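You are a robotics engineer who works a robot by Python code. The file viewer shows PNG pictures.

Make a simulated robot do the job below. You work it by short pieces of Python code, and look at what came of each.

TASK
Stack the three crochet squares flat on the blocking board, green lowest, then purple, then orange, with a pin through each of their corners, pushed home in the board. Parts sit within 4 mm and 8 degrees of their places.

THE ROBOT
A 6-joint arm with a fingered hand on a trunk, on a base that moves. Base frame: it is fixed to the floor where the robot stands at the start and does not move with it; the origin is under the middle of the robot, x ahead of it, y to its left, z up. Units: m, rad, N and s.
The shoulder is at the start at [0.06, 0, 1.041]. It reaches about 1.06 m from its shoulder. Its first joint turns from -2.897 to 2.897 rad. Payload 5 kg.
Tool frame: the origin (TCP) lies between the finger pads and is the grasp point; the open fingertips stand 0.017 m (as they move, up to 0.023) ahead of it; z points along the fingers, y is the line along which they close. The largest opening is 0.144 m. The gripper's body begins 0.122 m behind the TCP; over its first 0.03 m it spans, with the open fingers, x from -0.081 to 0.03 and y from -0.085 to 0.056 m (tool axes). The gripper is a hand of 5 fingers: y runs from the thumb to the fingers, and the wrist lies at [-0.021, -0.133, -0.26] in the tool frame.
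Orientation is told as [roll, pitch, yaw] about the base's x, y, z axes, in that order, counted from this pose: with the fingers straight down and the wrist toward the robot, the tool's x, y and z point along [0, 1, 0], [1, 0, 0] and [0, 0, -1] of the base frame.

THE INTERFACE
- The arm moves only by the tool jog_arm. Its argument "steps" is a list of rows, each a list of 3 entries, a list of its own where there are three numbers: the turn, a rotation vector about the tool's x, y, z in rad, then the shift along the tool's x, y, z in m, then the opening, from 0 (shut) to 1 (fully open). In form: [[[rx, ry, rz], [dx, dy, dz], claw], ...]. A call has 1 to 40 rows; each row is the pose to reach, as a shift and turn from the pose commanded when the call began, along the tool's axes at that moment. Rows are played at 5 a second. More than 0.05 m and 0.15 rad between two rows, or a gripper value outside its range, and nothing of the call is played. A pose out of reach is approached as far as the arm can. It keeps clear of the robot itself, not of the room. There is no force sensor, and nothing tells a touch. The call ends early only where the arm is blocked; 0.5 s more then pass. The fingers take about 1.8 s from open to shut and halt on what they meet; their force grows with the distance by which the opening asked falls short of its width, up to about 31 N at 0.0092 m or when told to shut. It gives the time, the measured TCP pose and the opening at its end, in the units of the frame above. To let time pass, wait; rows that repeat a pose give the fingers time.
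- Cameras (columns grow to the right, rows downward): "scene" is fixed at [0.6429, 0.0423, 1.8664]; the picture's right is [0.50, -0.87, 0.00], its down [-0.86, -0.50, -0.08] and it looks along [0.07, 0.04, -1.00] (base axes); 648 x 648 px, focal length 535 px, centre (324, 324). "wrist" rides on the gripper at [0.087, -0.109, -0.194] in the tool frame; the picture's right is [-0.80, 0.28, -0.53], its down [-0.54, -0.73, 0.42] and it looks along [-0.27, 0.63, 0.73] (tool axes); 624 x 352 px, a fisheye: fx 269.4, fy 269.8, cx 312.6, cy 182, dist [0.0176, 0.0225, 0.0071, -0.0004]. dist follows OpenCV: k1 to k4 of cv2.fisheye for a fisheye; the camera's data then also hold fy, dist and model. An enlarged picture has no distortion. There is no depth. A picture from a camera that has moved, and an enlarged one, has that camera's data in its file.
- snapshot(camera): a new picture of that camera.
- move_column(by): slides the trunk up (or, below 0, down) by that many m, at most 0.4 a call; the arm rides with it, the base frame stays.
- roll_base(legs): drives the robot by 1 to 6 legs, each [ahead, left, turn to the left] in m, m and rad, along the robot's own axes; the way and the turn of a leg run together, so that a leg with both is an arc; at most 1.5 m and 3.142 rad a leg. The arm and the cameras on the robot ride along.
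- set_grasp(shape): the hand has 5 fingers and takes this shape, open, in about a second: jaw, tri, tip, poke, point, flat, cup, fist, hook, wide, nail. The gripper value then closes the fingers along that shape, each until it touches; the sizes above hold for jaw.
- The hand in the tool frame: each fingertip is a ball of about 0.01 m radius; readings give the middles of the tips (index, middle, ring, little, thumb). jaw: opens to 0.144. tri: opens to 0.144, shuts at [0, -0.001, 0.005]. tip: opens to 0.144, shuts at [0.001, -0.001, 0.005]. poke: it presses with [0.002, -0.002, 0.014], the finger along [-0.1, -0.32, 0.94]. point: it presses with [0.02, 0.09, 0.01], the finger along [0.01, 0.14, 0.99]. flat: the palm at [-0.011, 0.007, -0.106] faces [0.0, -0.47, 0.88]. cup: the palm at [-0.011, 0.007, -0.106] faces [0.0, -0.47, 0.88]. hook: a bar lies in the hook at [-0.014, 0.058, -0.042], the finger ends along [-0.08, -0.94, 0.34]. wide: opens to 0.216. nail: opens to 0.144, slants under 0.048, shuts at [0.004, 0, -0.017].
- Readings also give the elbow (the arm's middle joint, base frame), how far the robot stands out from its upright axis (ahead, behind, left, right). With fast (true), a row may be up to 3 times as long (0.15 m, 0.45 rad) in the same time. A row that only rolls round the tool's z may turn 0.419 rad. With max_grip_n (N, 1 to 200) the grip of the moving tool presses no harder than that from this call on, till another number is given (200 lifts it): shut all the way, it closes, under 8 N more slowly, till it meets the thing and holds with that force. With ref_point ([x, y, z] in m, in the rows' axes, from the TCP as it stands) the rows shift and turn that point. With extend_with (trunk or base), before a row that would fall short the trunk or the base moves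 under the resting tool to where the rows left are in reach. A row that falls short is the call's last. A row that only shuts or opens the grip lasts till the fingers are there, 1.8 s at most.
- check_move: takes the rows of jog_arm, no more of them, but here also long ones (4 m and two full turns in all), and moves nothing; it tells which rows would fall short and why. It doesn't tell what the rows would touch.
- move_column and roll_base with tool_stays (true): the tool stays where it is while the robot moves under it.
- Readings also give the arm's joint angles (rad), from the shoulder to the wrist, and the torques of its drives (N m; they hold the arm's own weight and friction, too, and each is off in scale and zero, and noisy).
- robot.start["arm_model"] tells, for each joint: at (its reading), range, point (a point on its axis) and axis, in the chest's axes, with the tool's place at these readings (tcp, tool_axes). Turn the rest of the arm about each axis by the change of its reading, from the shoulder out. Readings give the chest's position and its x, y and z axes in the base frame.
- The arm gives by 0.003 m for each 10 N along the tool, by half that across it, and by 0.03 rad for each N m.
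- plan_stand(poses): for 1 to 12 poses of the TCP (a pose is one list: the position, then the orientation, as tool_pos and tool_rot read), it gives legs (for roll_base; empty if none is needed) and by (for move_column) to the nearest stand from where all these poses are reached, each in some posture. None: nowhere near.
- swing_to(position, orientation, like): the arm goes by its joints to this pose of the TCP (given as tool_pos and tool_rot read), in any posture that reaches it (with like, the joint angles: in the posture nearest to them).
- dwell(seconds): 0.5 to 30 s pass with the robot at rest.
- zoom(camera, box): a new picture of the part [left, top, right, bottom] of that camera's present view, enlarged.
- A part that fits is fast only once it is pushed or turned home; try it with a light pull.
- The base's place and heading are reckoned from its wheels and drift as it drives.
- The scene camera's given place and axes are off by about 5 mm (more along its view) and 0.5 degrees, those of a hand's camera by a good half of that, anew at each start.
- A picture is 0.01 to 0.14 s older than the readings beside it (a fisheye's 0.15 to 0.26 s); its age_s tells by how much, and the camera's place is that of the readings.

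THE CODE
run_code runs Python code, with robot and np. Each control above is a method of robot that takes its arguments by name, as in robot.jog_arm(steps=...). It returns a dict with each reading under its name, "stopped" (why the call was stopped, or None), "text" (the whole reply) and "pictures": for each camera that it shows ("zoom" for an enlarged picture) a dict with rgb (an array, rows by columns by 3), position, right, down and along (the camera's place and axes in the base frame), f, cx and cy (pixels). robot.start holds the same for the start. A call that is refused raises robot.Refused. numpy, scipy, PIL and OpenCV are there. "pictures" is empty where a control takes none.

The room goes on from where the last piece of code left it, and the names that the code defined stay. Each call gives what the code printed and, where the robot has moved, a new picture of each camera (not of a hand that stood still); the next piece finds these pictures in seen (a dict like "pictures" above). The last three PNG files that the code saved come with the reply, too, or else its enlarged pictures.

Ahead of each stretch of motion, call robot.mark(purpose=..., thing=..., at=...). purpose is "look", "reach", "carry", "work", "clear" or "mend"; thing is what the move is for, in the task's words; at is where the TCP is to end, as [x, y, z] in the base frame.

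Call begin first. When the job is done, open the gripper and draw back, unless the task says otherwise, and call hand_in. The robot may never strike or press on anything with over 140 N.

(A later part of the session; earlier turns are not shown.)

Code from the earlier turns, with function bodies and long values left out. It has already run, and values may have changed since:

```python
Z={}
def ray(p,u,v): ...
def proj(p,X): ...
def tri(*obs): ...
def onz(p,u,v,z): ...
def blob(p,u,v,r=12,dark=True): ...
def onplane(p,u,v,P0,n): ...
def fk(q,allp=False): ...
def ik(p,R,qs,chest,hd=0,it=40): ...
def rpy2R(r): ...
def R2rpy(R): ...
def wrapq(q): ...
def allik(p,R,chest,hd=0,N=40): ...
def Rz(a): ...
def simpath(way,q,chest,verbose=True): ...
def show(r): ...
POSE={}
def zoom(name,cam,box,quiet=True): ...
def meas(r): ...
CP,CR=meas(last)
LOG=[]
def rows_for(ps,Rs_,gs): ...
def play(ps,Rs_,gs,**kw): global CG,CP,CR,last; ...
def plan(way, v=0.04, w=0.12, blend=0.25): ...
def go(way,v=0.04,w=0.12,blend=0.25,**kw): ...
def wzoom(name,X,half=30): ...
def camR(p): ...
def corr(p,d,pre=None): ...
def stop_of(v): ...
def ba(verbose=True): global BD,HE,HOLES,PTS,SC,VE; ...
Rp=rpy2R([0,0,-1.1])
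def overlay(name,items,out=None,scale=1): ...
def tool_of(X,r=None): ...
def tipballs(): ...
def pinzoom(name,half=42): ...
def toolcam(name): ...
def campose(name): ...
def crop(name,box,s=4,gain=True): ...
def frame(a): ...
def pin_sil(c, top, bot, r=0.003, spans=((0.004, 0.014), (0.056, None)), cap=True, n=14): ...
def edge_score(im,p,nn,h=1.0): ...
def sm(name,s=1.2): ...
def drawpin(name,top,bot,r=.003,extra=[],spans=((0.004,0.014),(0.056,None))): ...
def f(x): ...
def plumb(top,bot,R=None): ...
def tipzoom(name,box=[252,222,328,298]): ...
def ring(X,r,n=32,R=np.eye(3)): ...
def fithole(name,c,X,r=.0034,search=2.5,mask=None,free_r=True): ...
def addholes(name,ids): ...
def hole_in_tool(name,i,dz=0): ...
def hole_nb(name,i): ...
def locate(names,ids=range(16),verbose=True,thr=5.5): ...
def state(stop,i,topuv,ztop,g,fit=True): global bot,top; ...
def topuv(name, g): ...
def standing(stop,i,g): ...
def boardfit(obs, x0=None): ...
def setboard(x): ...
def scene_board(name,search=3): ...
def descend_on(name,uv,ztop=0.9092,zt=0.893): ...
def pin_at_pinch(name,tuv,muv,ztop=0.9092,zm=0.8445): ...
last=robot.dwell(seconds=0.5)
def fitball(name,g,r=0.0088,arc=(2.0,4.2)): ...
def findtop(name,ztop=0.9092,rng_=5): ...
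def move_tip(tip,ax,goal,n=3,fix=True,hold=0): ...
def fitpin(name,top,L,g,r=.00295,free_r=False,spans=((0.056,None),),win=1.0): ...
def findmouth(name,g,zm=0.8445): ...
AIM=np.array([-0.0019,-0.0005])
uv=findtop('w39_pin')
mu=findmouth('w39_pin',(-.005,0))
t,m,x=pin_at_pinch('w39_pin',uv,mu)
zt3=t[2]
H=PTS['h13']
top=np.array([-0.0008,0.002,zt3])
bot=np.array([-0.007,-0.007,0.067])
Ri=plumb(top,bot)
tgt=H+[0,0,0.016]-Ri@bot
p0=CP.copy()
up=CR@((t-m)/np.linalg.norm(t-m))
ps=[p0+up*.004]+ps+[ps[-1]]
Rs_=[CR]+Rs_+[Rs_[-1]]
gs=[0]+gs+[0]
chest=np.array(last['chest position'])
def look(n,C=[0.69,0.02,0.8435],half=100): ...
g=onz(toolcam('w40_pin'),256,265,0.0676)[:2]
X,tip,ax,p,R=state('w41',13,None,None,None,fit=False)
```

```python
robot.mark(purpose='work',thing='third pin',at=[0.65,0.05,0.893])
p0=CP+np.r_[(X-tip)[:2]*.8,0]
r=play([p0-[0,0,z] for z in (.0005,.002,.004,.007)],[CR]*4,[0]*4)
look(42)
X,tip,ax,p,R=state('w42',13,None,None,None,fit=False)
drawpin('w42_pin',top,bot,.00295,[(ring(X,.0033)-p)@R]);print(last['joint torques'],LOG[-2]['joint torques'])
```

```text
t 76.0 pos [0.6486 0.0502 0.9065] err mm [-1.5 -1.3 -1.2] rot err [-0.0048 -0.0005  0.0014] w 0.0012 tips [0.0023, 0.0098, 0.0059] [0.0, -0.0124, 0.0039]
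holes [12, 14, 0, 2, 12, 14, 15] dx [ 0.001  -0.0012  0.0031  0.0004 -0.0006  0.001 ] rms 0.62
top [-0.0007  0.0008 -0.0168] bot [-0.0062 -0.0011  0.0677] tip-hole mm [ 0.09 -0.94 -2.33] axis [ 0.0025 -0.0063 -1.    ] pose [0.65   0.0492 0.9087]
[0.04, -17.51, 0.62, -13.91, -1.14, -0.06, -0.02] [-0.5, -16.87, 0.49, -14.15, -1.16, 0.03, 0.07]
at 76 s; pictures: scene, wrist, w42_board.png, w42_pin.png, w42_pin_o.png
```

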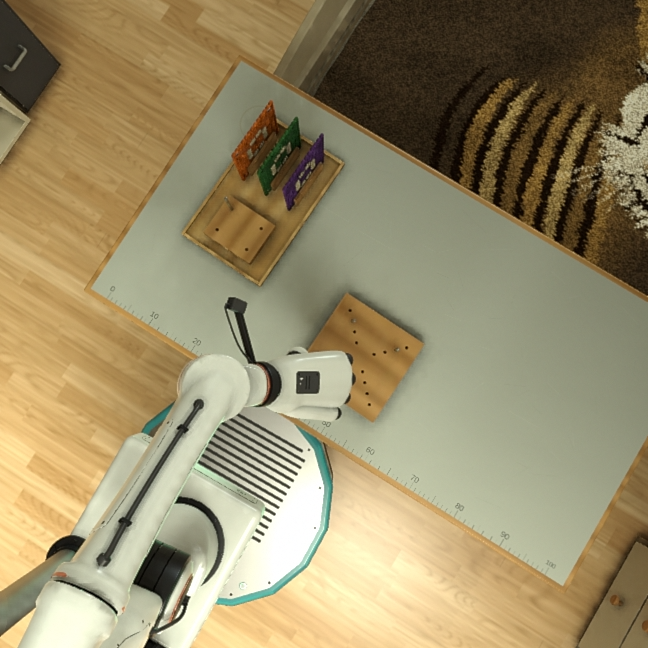

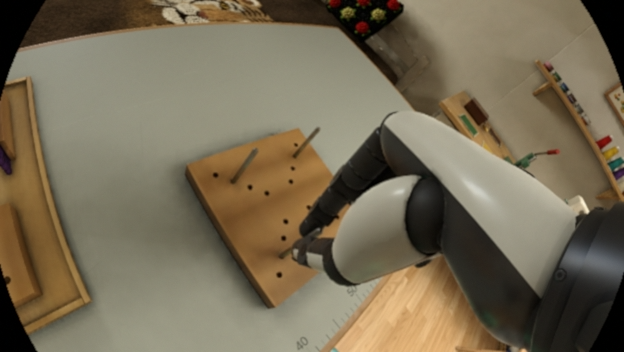

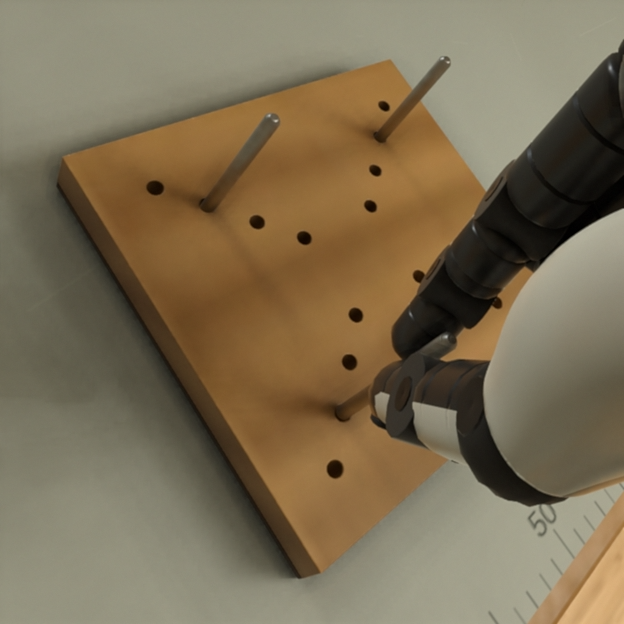

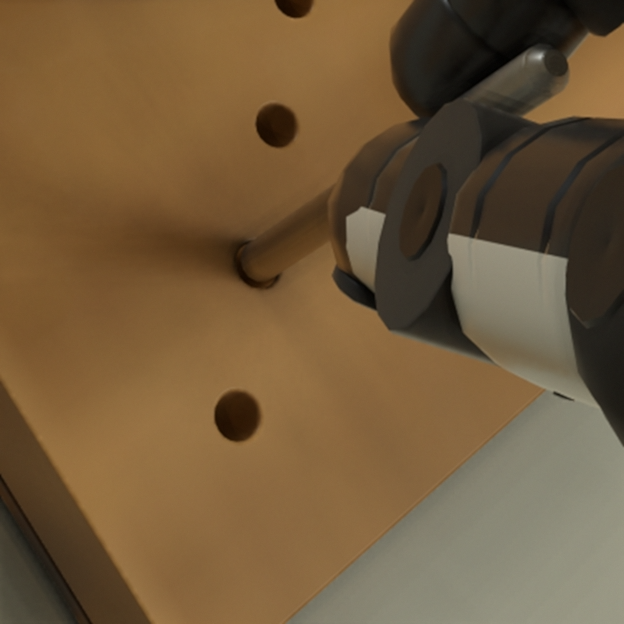

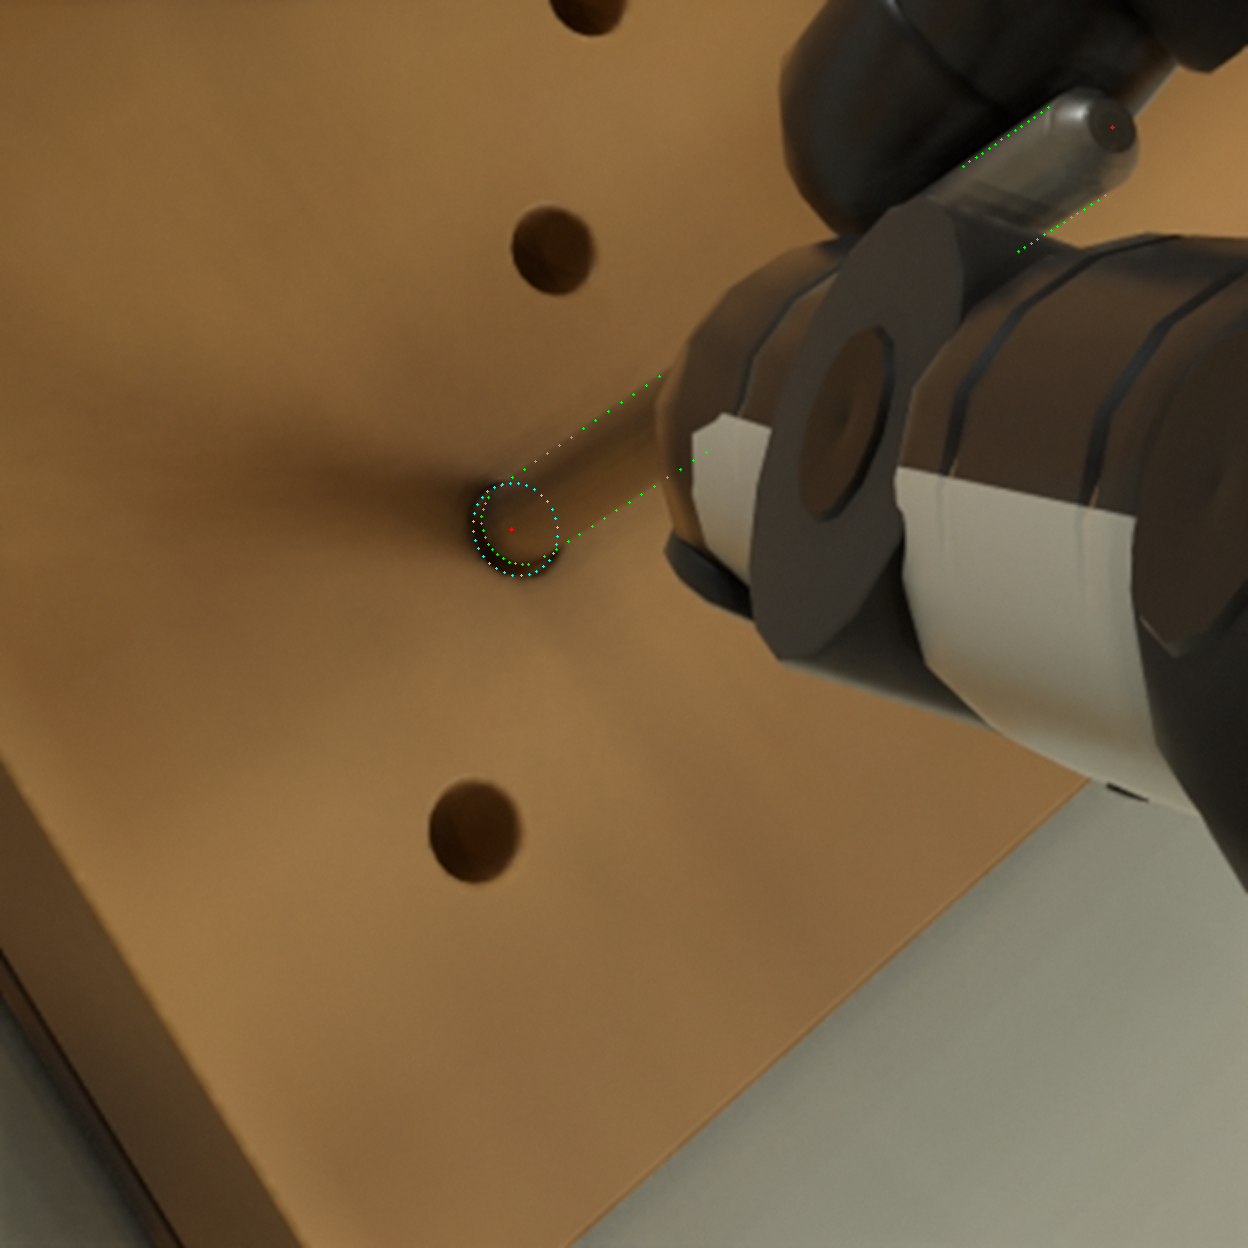

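```python
p0=CP.copy()
r=play([p0-[0,0,z] for z in (.003,.007,.011,.014,.017,.019)],[CR]*6,[0]*6)
print(last['joint torques'])
look(43)
standing('w43',13,findtop('w43_pin',POSE['w43_pin'][0][2]+.017,4))
zoom('s43','scene',[180,180,290,290])
```

```text
t 77.5 pos [0.6504 0.051  0.8902] err mm [ 0.3 -0.5  1.5] rot err [-0.0056 -0.0032  0.0014] w 0.0013 tips [0.0023, 0.0098, 0.0059] [0.0013, -0.0119, 0.0042]
[-0.6, -14.19, 0.32, -10.94, -0.72, 0.18, -0.11]
holes [12, 14, 0, 2, 3, 4, 7, 9, 12, 14, 15] dx [ 0.0001 -0.0009  0.0006  0.0016  0.0042  0.0006] rms 2.74
top uv [557.1  61.5] top over board if plumb (mm) [ 0.28 -0.03 64.68] tcp [0.6503 0.0499 0.891 ]
at 77 s; pictures: scene, wrist, w43_board.png, w43_pin.png, s43.png
```

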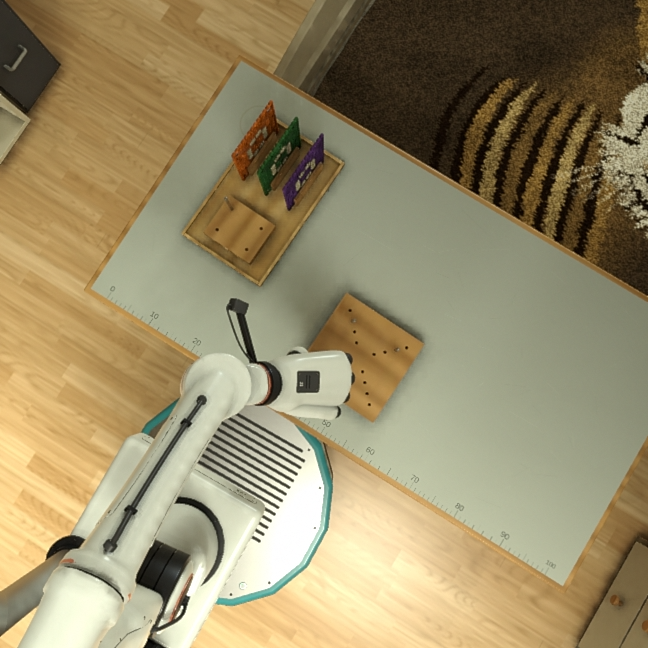

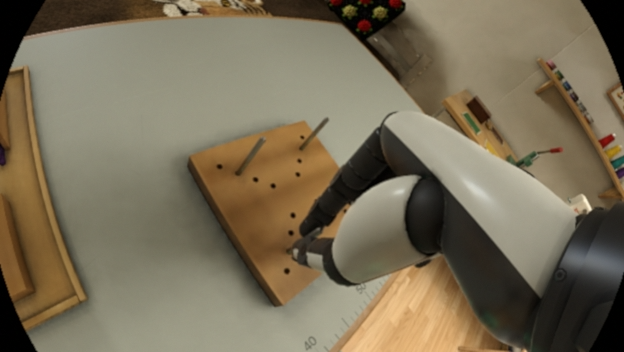

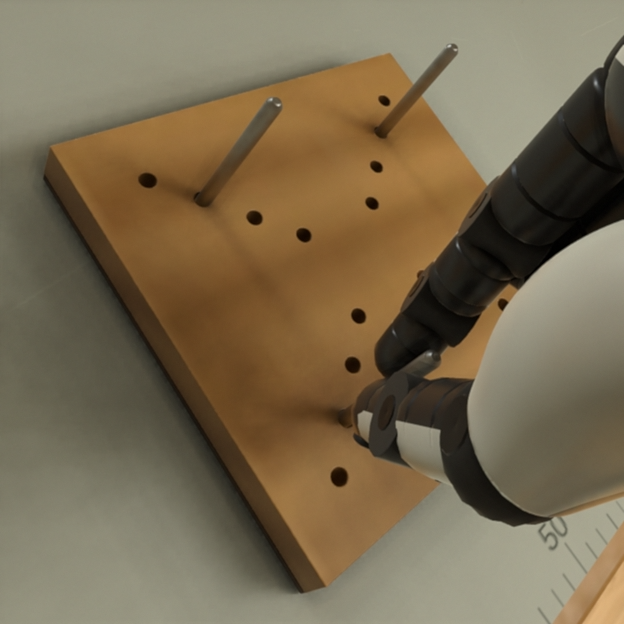

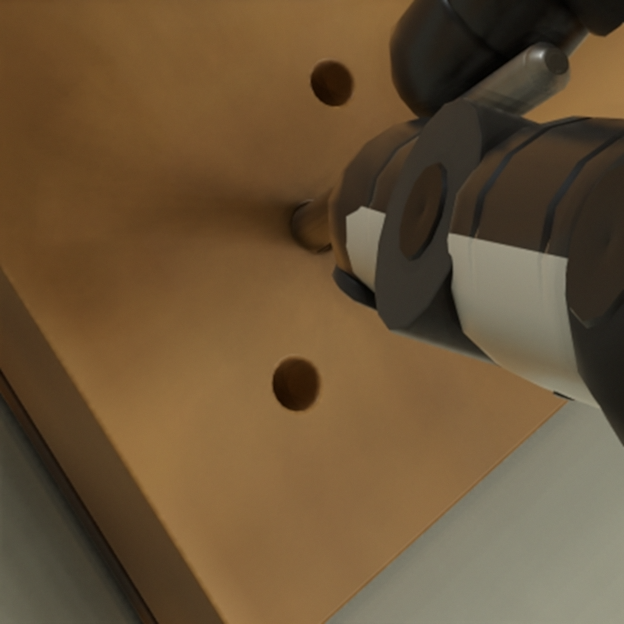

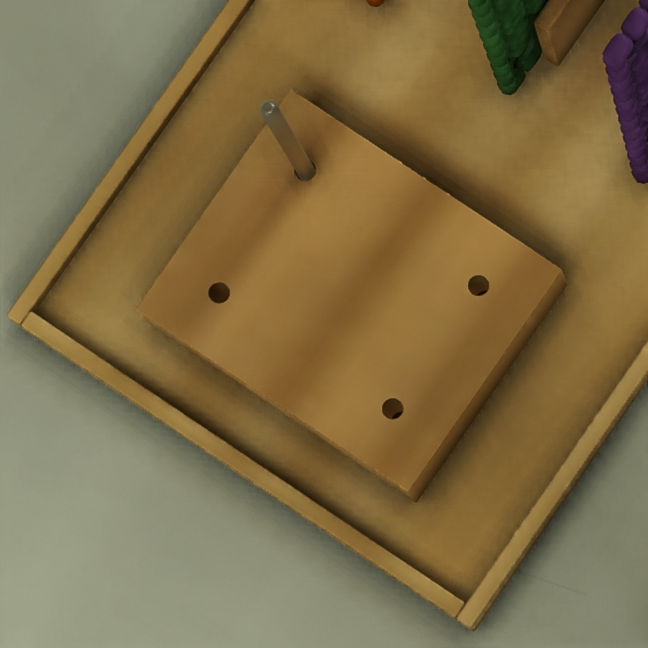

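```python
PTS['At']=onz(corr(Z['s43'],SC),268.5,107.5,0.9092);A=PTS['At'];print(A)
robot.mark(purpose='clear',thing='third pin',at=[0.65,0.05,0.945])
p0=CP.copy()
r=play([p0+[0,0,.0025],p0+[0,0,.0025]],[CR]*2,[0,0.14])
goal=np.r_[A[:2]-(Rp@np.r_[AIM,0])[:2]+[0.001,-0.0012],0.894]
robot.mark(purpose='reach',thing='fourth pin',at=goal.tolist())
ps,Rs_,gs=plan([(CP+[0,0,.055],CR,0.14),([.75,.24,.975],Rp,.14),(np.r_[goal[:2],0.965],Rp,.14),(np.r_[goal[:2],0.925],Rp,.14)],v=0.035)
ps+=[goal+[0,0,z] for z in (.019,.009,.003,0,0,0,0)];Rs_+=[Rp]*7;gs+=[.14]*7
r=play(ps,Rs_,gs)
tipzoom('w44_pin');x=scene_board('s44')
uv=findtop('w44_pin');mu=findmouth('w44_pin',(-.002,0));print(uv,mu)
t,m,x=pin_at_pinch('w44_pin',uv,mu)
```

```text
[0.8248 0.3551 0.9092]
t 79.1 pos [0.6503 0.0513 0.891 ] err mm [ 0.2 -0.2 -0.2] rot err [-0.0048 -0.0005  0.0014] w 0.0201 tips [0.0015, 0.0205, 0.0047] [-0.0001, -0.0207, 0.005]
t 84.0 pos [0.8276 0.3547 0.8929] err mm [-0.2  0.3 -1.1] rot err [-0.0027 -0.0014  0.001 ] w 0.0201 tips [0.0015, 0.0205, 0.0047] [-0.0001, -0.0207, 0.005]
[0, 2, 3, 4, 6, 7, 8, 9, 10, 11, 12, 14, 15]
board [ 0.6949 -0.005  -0.074 ] rms 0.1 13
[569.4859  93.8962] [298.3816 226.1736]
tcp z 0.8928 top [-0.0036 -0.0014 -0.0164] mouth [-0.003  -0.0016  0.0483] pinch [-0.0034 -0.0015  0.003 ]
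at 84 s; pictures: scene, wrist, w44_pin.png, s44.png
```

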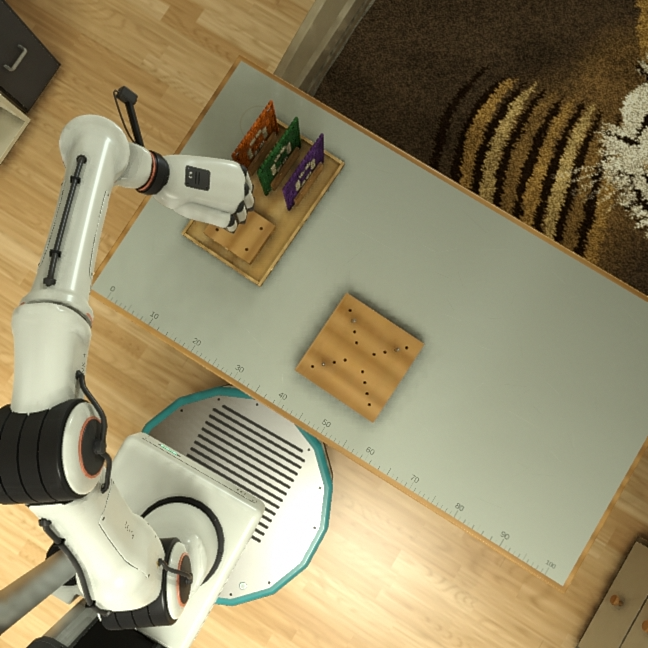

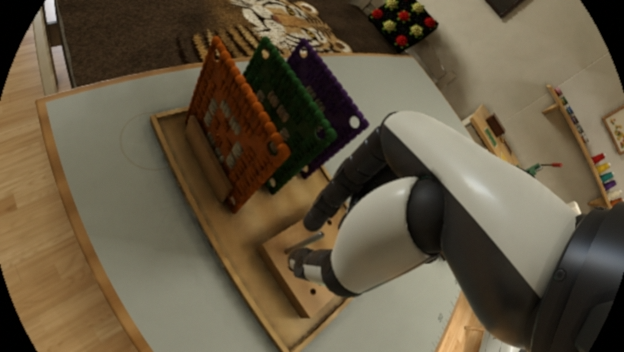

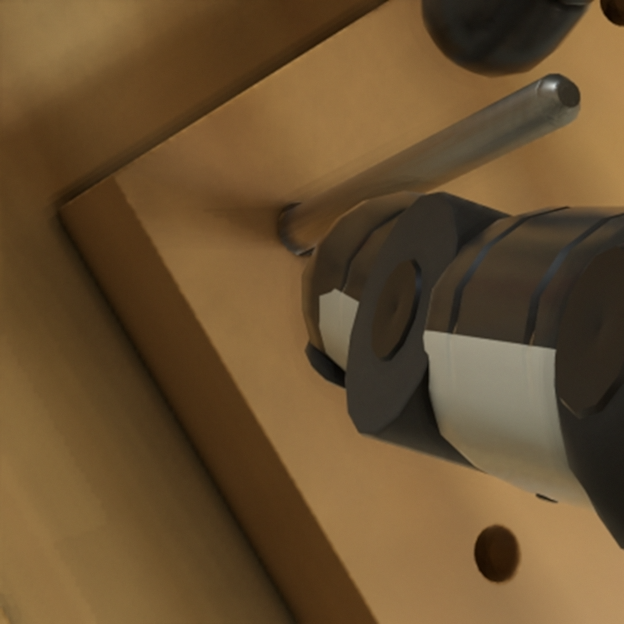

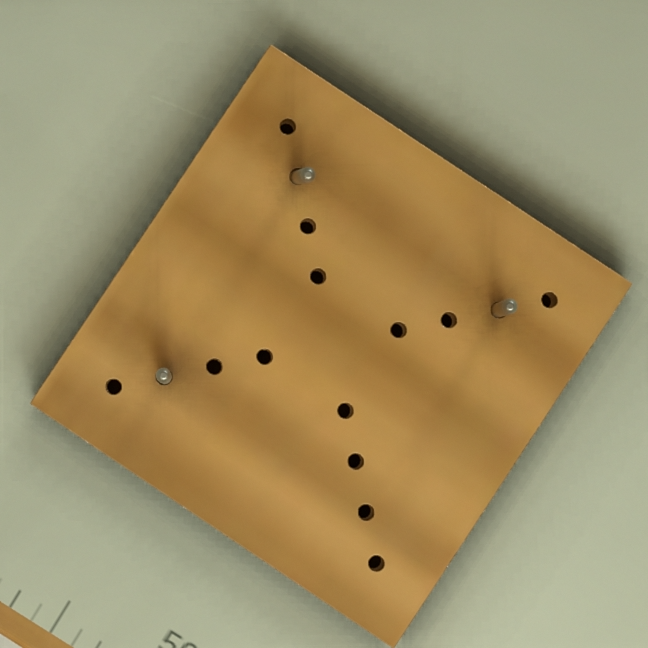

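```python
d=CR@np.r_[x[:2]-AIM,0]*0.8;p0=CP.copy();print(d)
r=play([p0+d]*4,[CR]*4,[0.14]*4)
tipzoom('w45_pin')
uv=findtop('w45_pin');mu=findmouth('w45_pin',(-.002,0));print(uv,mu)
t,m,x=pin_at_pinch('w45_pin',uv,mu)
if -0.0029<x[0]<-0.0012:
    r=play([CP]*2,[CR]*2,[0,0],max_grip_n=7)
    tipzoom('w46_pin')
    uv=findtop('w46_pin');mu=findmouth('w46_pin',(-.002,0));print(uv,mu)
    t,m,x=pin_at_pinch('w46_pin',uv,mu);zt4=t[2]
```

```text
[-0.0014  0.0001  0.    ]
t 84.9 pos [0.8259 0.3548 0.8933] err mm [-0.4  0.3 -0.7] rot err [-0.0027 -0.0014  0.001 ] w 0.0201 tips [0.0015, 0.0205, 0.0047] [-0.0001, -0.0207, 0.005]
[554.2693  77.9263] [285.6562 214.0956]
tcp z 0.8932 top [-0.0014 -0.0004 -0.016 ] mouth [-0.0008 -0.0008  0.0487] pinch [-0.0012 -0.0005  0.003 ]
t 86.2 pos [0.8259 0.3547 0.8931] err mm [-0.4  0.2 -0.9] rot err [-0.0027 -0.0014  0.001 ] w 0.0003 tips [0.0021, 0.0102, 0.0057] [-0.0001, -0.0119, 0.0033]
[557.8924  79.2429] [288.3157 219.7889]
tcp z 0.8931 top [-0.0019 -0.0003 -0.0161] mouth [-0.0014 -0.0014  0.0486] pinch [-0.0018 -0.0006  0.003 ]
at 86 s; pictures: scene, wrist, w45_pin.png, w46_pin.png
```

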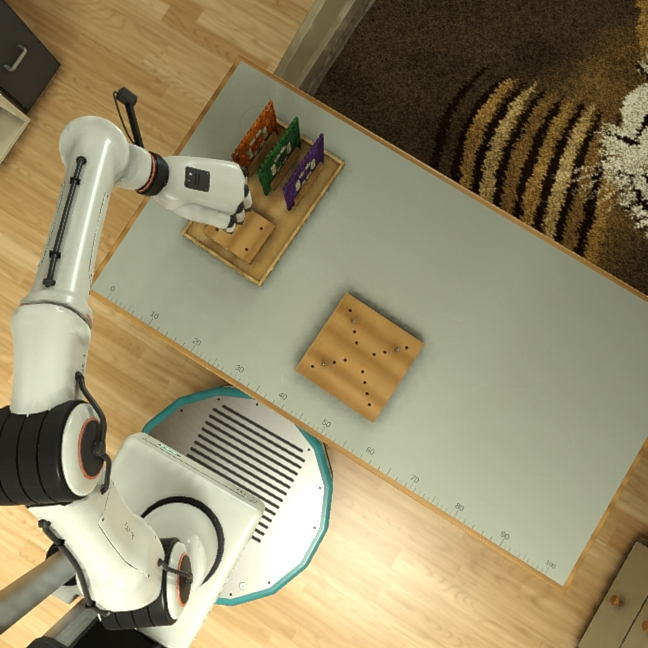

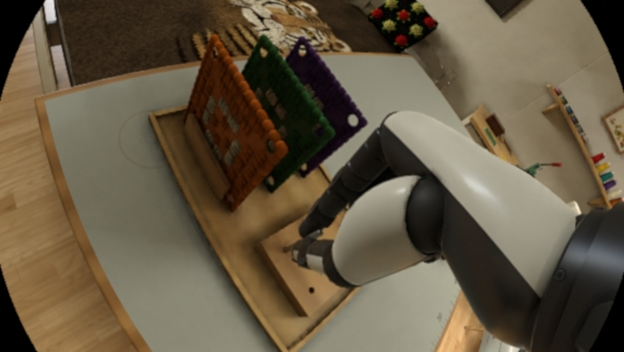

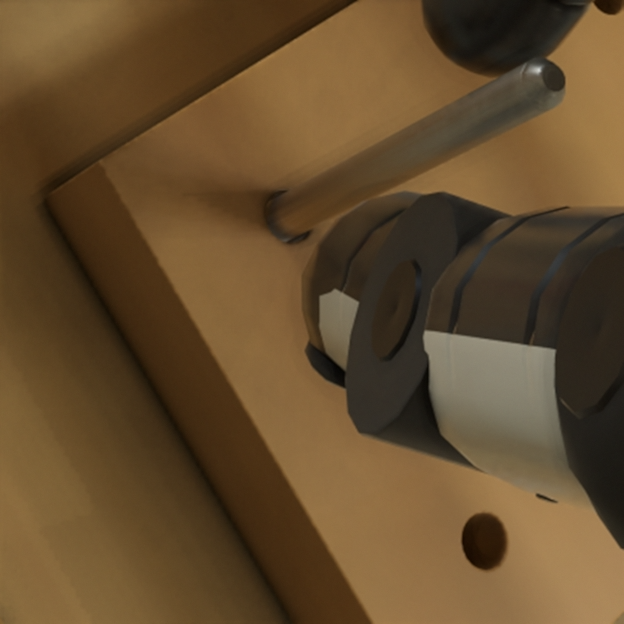

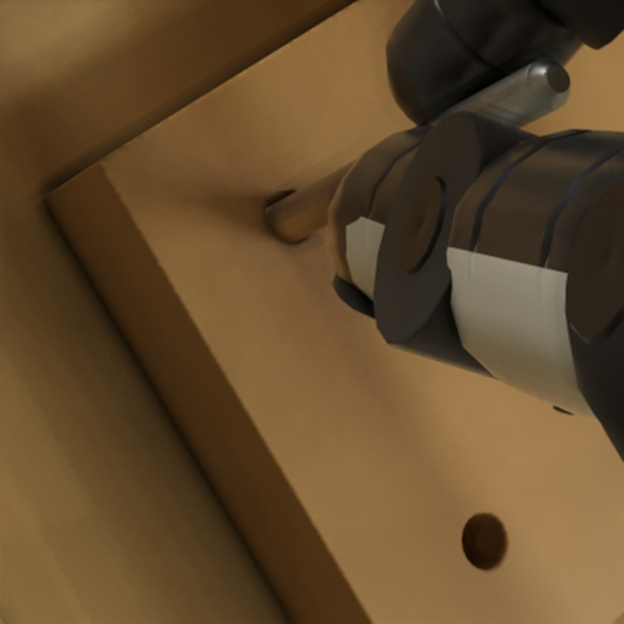

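```python
H=PTS['h9'];top=np.array([-0.0015,0.0005,zt4]);bot=np.array([-0.002,-0.004,0.0685]);Ri=plumb(top,bot)
tgt=H+[0,0,0.016]-Ri@bot;p0=CP.copy()
robot.mark(purpose='carry',thing='fourth pin',at=(tgt-[0,0,.035]).tolist())
ps,Rs_,gs=plan([(p0+[0,0,.065],CR,0),([.697,.045,.965],Ri,0),(tgt+[.004,.008,.022],Ri,0),(tgt,Ri,0)],v=0.033)
ps=[p0+[0,0,.004]]+ps+[ps[-1]];Rs_=[CR]+Rs_+[Rs_[-1]];gs=[0]+gs+[0]
r=play(ps,Rs_,gs)
look(47,[0.69,-0.02,0.8435])
```

```text
t 91.0 pos [ 0.6432 -0.0507  0.9283] err mm [0.3 0.1 0.6] rot err [-0.0007 -0.0005  0.0052] w 0.0001 tips [0.0021, 0.0102, 0.0057] [-0.0001, -0.0119, 0.0033]
at 91 s; pictures: scene, wrist, w47_board.png, w47_pin.png
```

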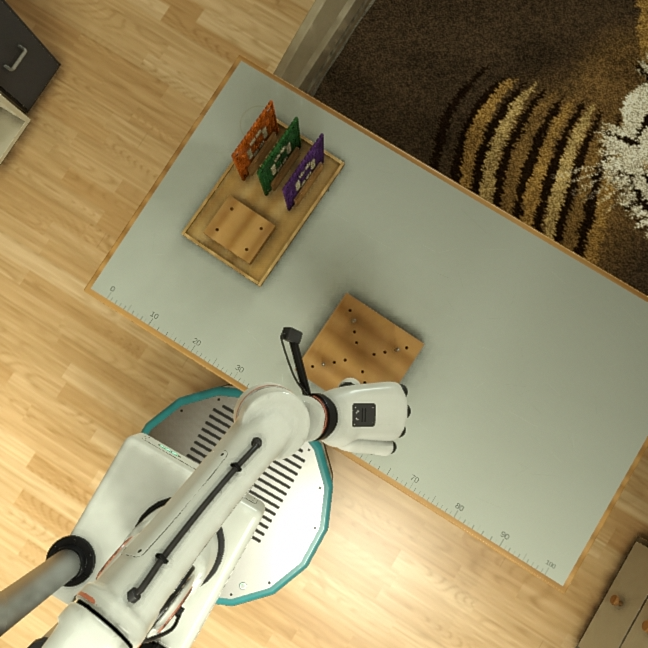

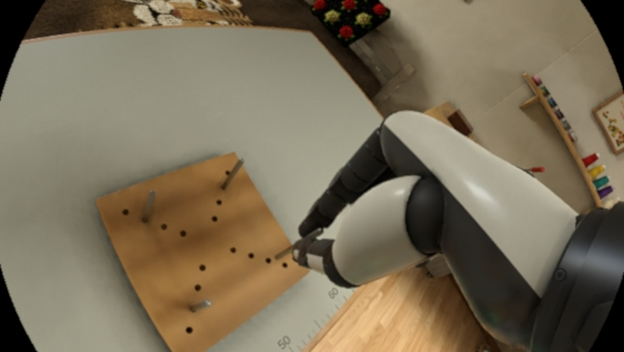

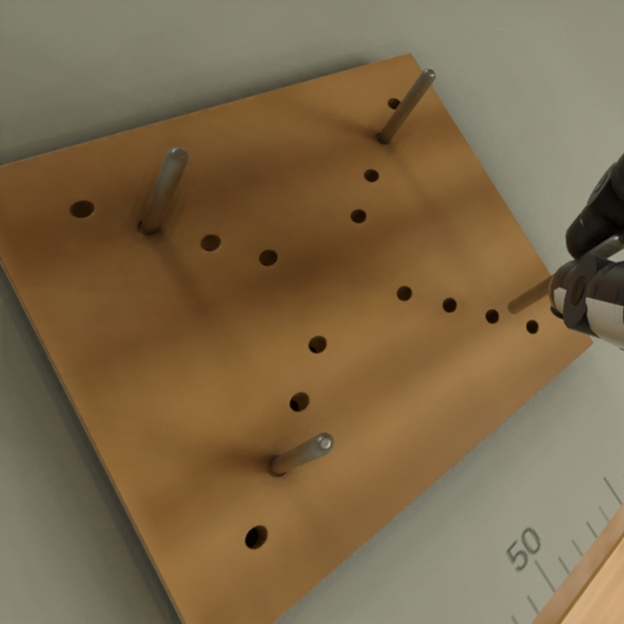

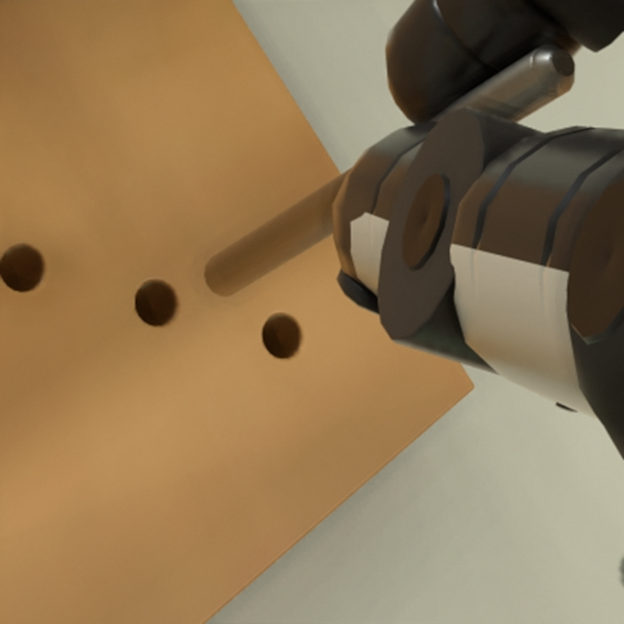

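```python
g=onz(toolcam('w47_pin'),219,279,0.0683)[:2];print(g)
X,tip,ax,p,R=state('w47',9,topuv('w47_pin',(562,64)),zt4,g)
print('at pinch',top+(bot-top)*(0.004-top[2])/(bot[2]-top[2]))
r=move_tip(tip,ax,X+[0,0,0.0045],4,hold=2)
look(48,[0.68,-0.03,0.8435])
X,tip,ax,p,R=state('w48',9,None,None,None,fit=False)
drawpin('w48_pin',top,bot,.00295,[(ring(X,.0033)-p)@R])
```

```text
[-0.0021 -0.0053]
r 2.928 holes [8, 9, 10, 0, 2, 3, 6, 7, 8, 9, 10, 11, 12, 14, 15] dx [-0.0002 -0.002   0.0002 -0.001   0.      0.0002] rms 0.43
top [-0.0019  0.0018 -0.0161] bot [-0.0019 -0.0054  0.0683] tip-hole mm [-1.62 -0.68 17.22] axis [-0.0093  0.0303 -0.9995] pose [ 0.6419 -0.0527  0.9287]
at pinch [-0.0019  0.0001  0.004 ]
t 92.3 pos [ 0.6433 -0.0484  0.9151] err mm [-0.6 -0.4  0.1] rot err [ 0.0042 -0.0029  0.0052] w 0.0001 tips [0.0021, 0.0102, 0.0057] [-0.0001, -0.0119, 0.0033]
holes [8, 10, 2, 3, 6, 7, 10, 11, 12, 14, 15] dx [ 0.0013 -0.0006  0.0005 -0.0019  0.0008  0.0008] rms 0.5
top [-0.0019  0.0018 -0.0161] bot [-0.0019 -0.0054  0.0683] tip-hole mm [1.71 1.88 3.03] axis [ 0.0029  0.0025 -1.    ] pose [ 0.6444 -0.0482  0.9145]
at 92 s; pictures: scene, wrist, w48_board.png, w48_pin.png, w48_pin_o.png
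```

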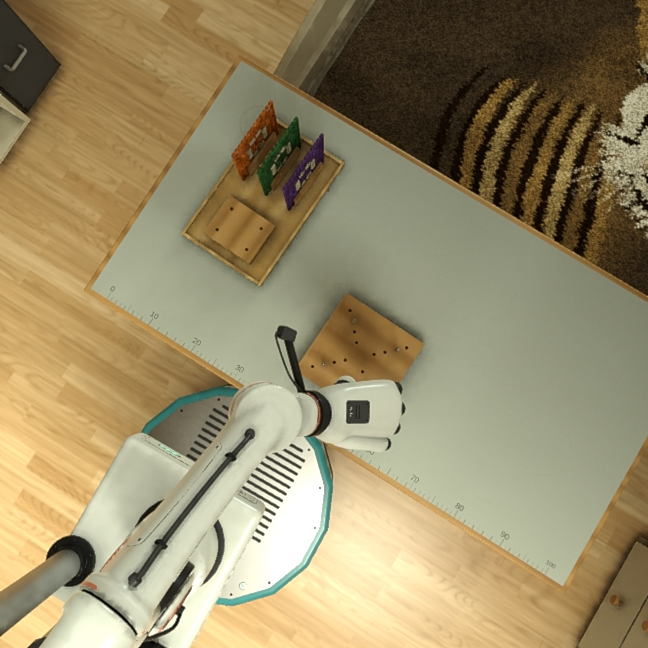

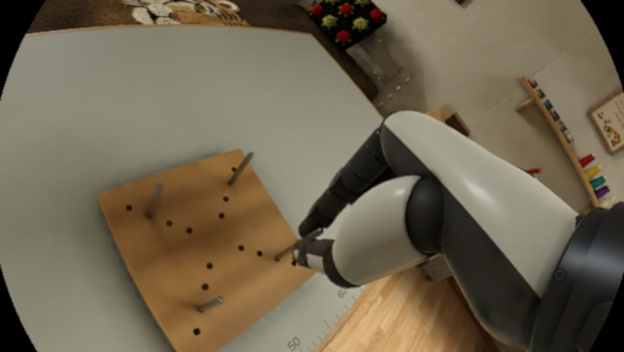

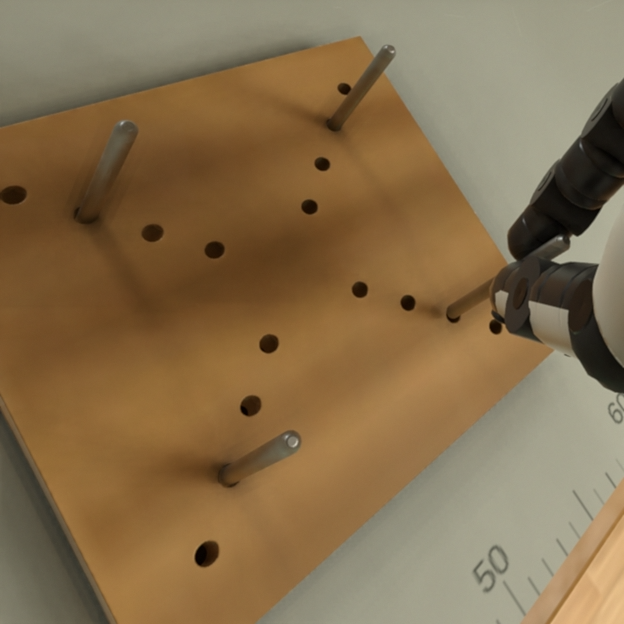

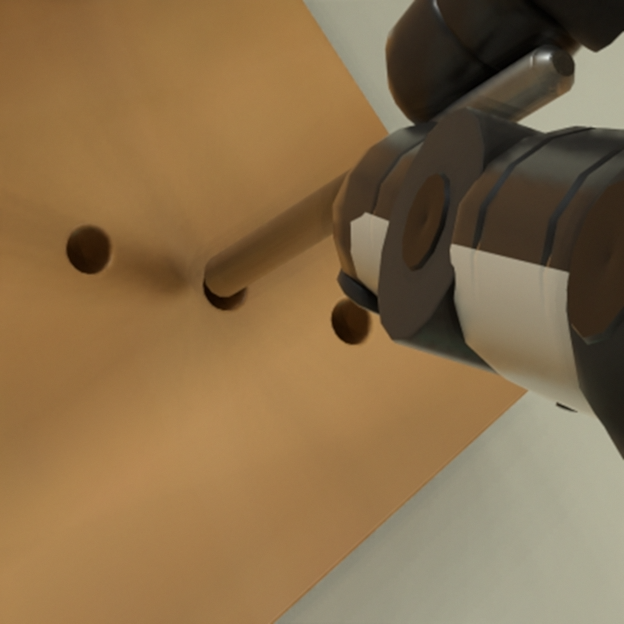

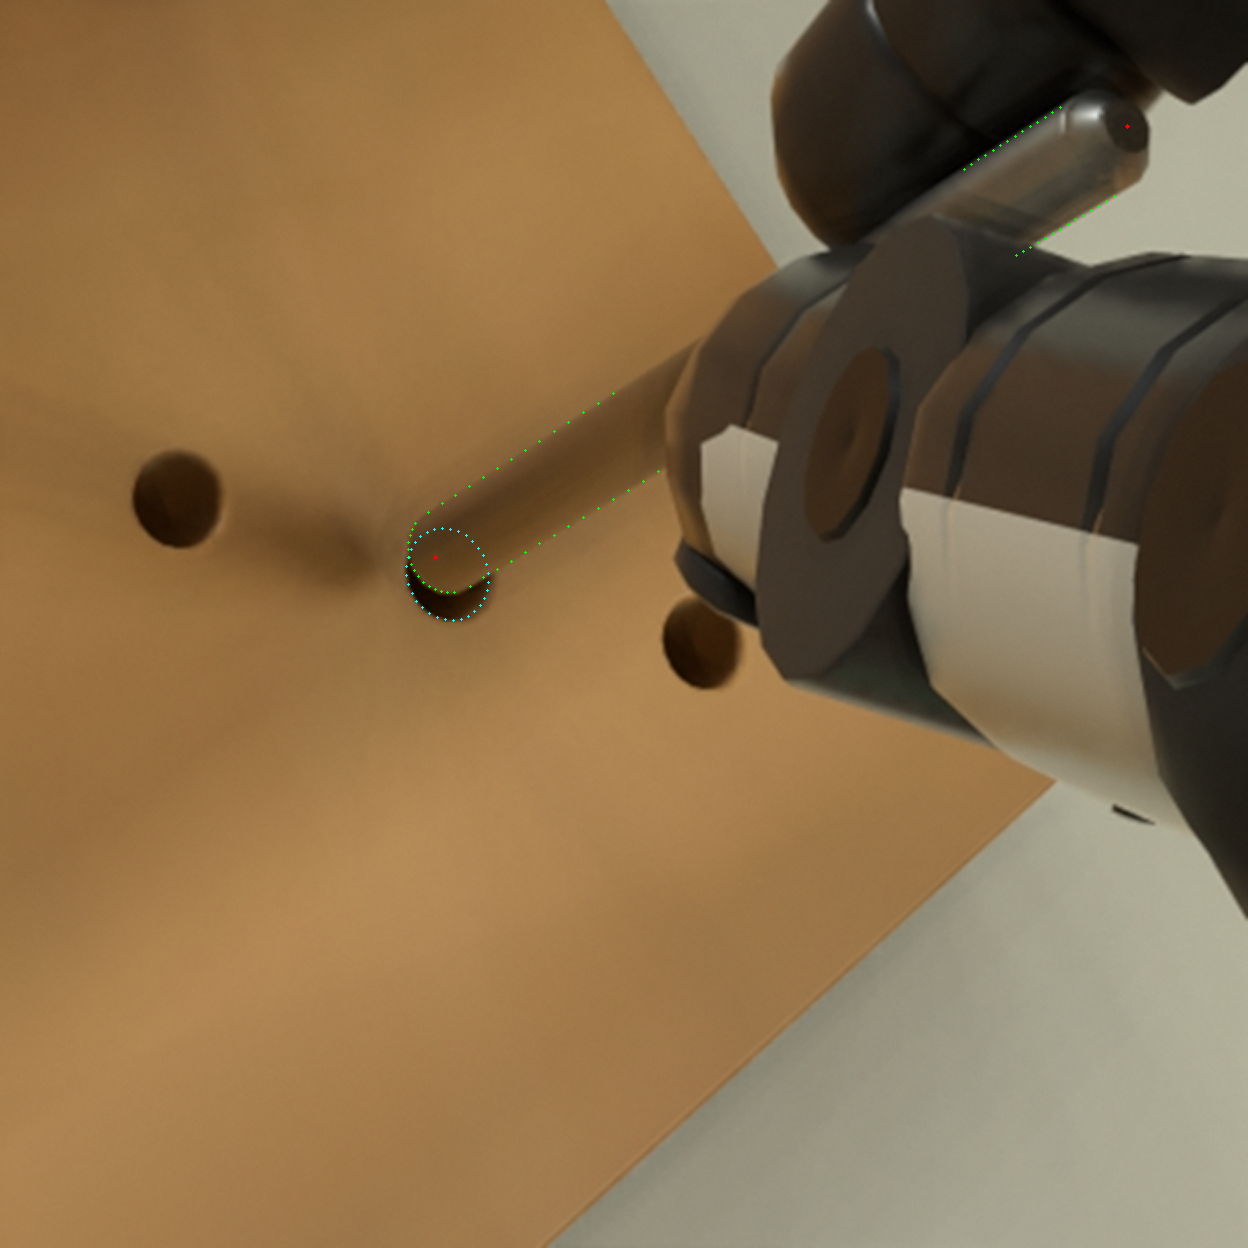

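```python
p0=CP+np.r_[(X-tip)[:2]*.65,-.001]
r=play([p0]*3,[CR]*3,[0]*3)
look(49,[0.68,-0.03,0.8435])
X,tip,ax,p,R=state('w49',9,None,None,None,fit=False)
if np.linalg.norm((tip-X)[:2])<0.0012:
    robot.mark(purpose='work',thing='fourth pin',at=[0.642,-0.05,0.893])
    p0=CP+np.r_[(X-tip)[:2]*.5,0]
    r=play([p0-[0,0,z] for z in (.001,.003,.006)],[CR]*3,[0]*3)
    look(50,[0.68,-0.03,0.8435])
    X,tip,ax,p,R=state('w50',9,None,None,None,fit=False)
    drawpin('w50_pin',top,bot,.00295,[(ring(X,.0033)-p)@R]);print(last['joint torques'],LOG[-2]['joint torques'])
```

```text
t 93.0 pos [ 0.6423 -0.0479  0.9149] err mm [-0.5  1.4  0.9] rot err [ 0.0042 -0.0029  0.0052] w 0.0001 tips [0.0021, 0.0102, 0.0057] [-0.0001, -0.0119, 0.0033]
holes [8, 10, 2, 3, 6, 7, 9, 10, 11, 12, 14, 15] dx [ 0.0006 -0.0011 -0.0002 -0.0012  0.0005  0.0002] rms 0.57
top [-0.0019  0.0018 -0.0161] bot [-0.0019 -0.0054  0.0683] tip-hole mm [-0.05  0.99  2.6 ] axis [ 0.0033  0.0033 -1.    ] pose [ 0.6426 -0.0492  0.9141]
t 94.1 pos [ 0.6416 -0.049   0.908 ] err mm [-1.2  0.8  0. ] rot err [ 0.0042 -0.0029  0.0052] w 0.0001 tips [0.0021, 0.0102, 0.0057] [-0.0001, -0.0119, 0.0033]
holes [10, 2, 3, 6, 7, 8, 10, 11, 12, 14, 15] dx [ 0.0007 -0.0011 -0.0003 -0.0003  0.0001  0.0004] rms 0.51
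top [-0.0019  0.0018 -0.0161] bot [-0.0019 -0.0054  0.0683] tip-hole mm [ 0.1  -0.2  -3.56] axis [ 0.0032  0.0039 -1.    ] pose [ 0.6428 -0.0504  0.908 ]
[-0.48, -16.73, 0.65, -14.65, -1.07, -0.13, -0.04] [-0.3, -17.59, 0.52, -14.73, -1.07, -0.01, 0.02]
at 94 s; pictures: scene, wrist, w50_board.png, w50_pin.png, w50_pin_o.png
```

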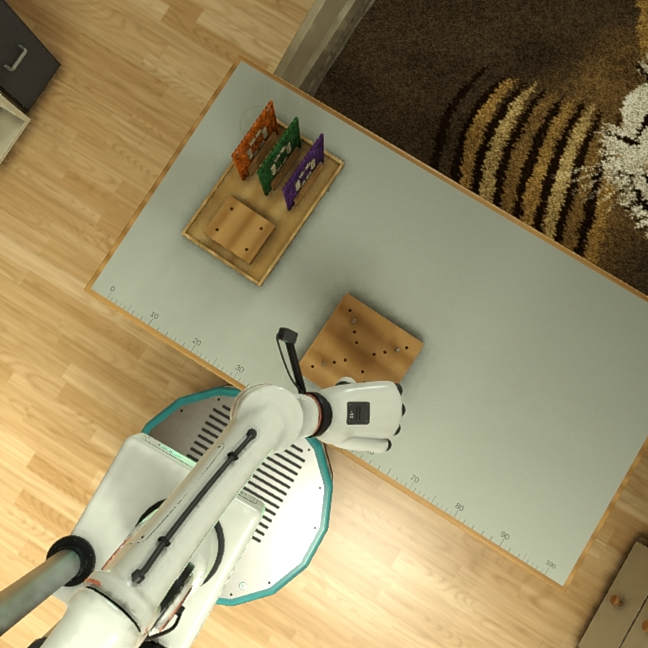

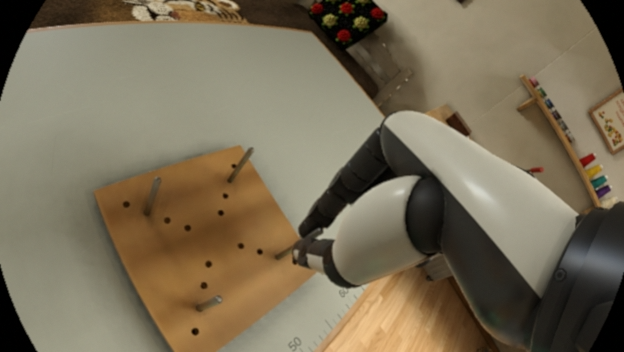

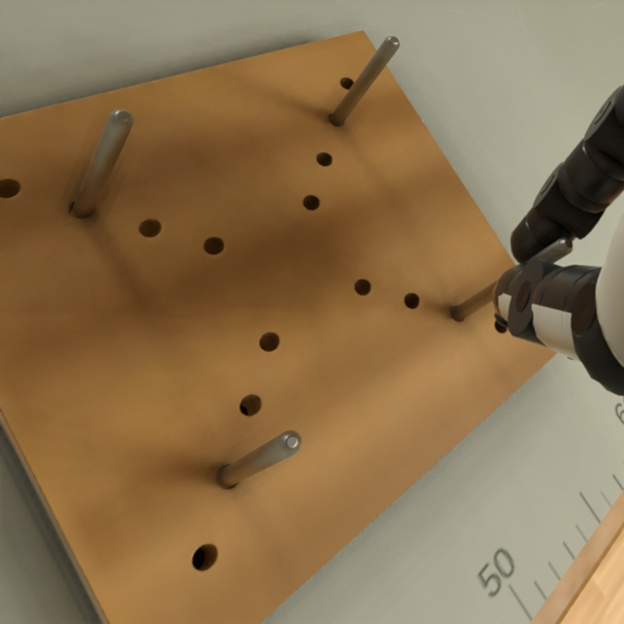

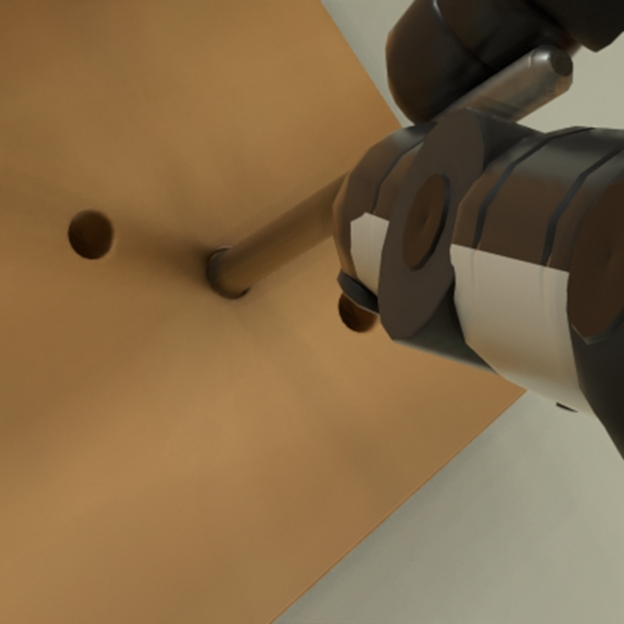

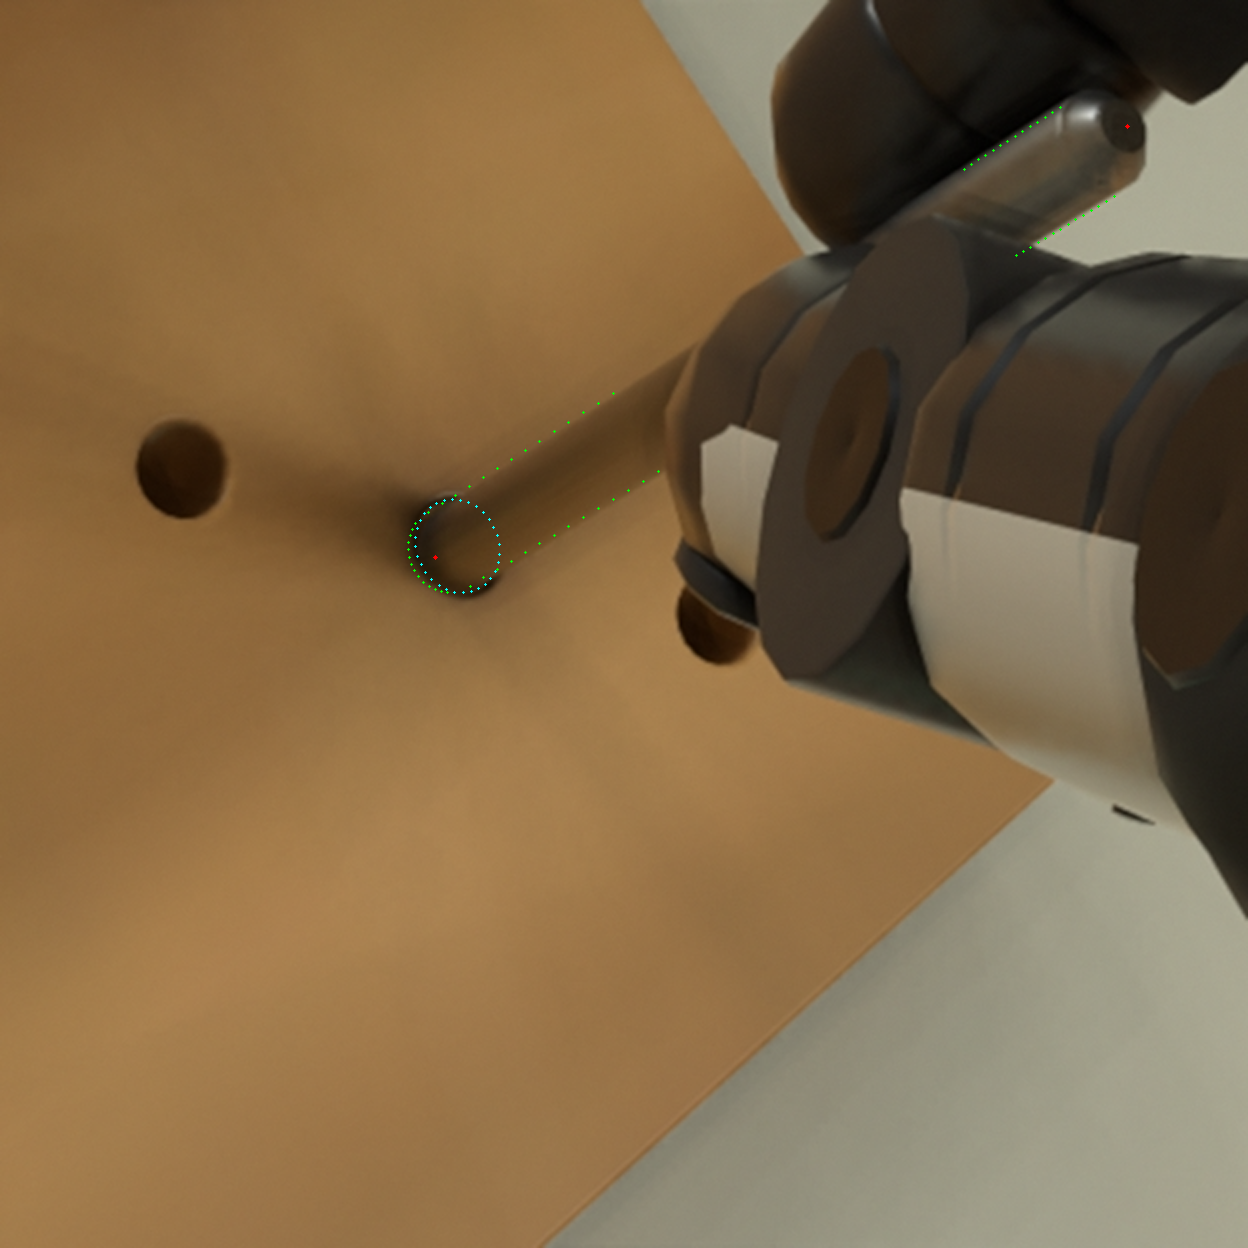

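```python
p0=CP.copy()
r=play([p0-[0,0,z] for z in (.003,.007,.011,.014,.017,.019)],[CR]*6,[0]*6)
print(last['joint torques'])
look(51,[0.68,-0.03,0.8435])
standing('w51',9,findtop('w51_pin',POSE['w51_pin'][0][2]+.017,4))
# true heights of the standing pins: scene ray x wrist ray
p,R=locate(['w50_pin','w50_board']);cw=toolcam('w50_board');cs=corr(Z['s44'],SC)
cw=dict(cw,position=p+R@cw['position'],right=R@cw['right'],down=R@cw['down'],along=R@cw['along'])
for i,a,b in [(1,(308.5,174.5),(122.5,116)),(5,(511,305.5),(393.5,41)),(13,(163.5,375),(292.5,441))]:
    X,e_=tri((cs,*a),(cw,*b));print(i,((X-PTS[f'h{i}'])*1e3).round(2),e_)
```

```text
t 95.7 pos [ 0.6454 -0.0499  0.8908] err mm [ 2.6 -0.1  1.8] rot err [ 0.0019 -0.003   0.0041] w 0.0001 tips [0.0021, 0.0102, 0.0057] [-0.0008, -0.0115, 0.0041]
[-0.65, -16.79, 0.07, -12.06, -0.61, 0.35, -0.12]
holes [10, 2, 3, 6, 7, 10, 11, 12, 14, 15] dx [-0.0008 -0.001   0.0007 -0.0002  0.0003 -0.0008] rms 0.58
top uv [564.2  57.8] top over board if plumb (mm) [ 1.76 -0.22 65.75] tcp [ 0.6442 -0.0504  0.8917]
holes [10, 2, 3, 6, 7, 8, 10, 11, 12, 14, 15] dx [ 0.0007 -0.0011 -0.0003 -0.0003  0.0001  0.0004] rms 0.51
1 [-3.99 -3.44 66.88] [0.0002, 0.0002]
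5 [-2.44  2.99 65.95] [0.0, 0.0]
13 [ 0.16 -0.24 66.96] [0.0, 0.0]
at 96 s; pictures: scene, wrist, w51_board.png, w51_pin.png
```

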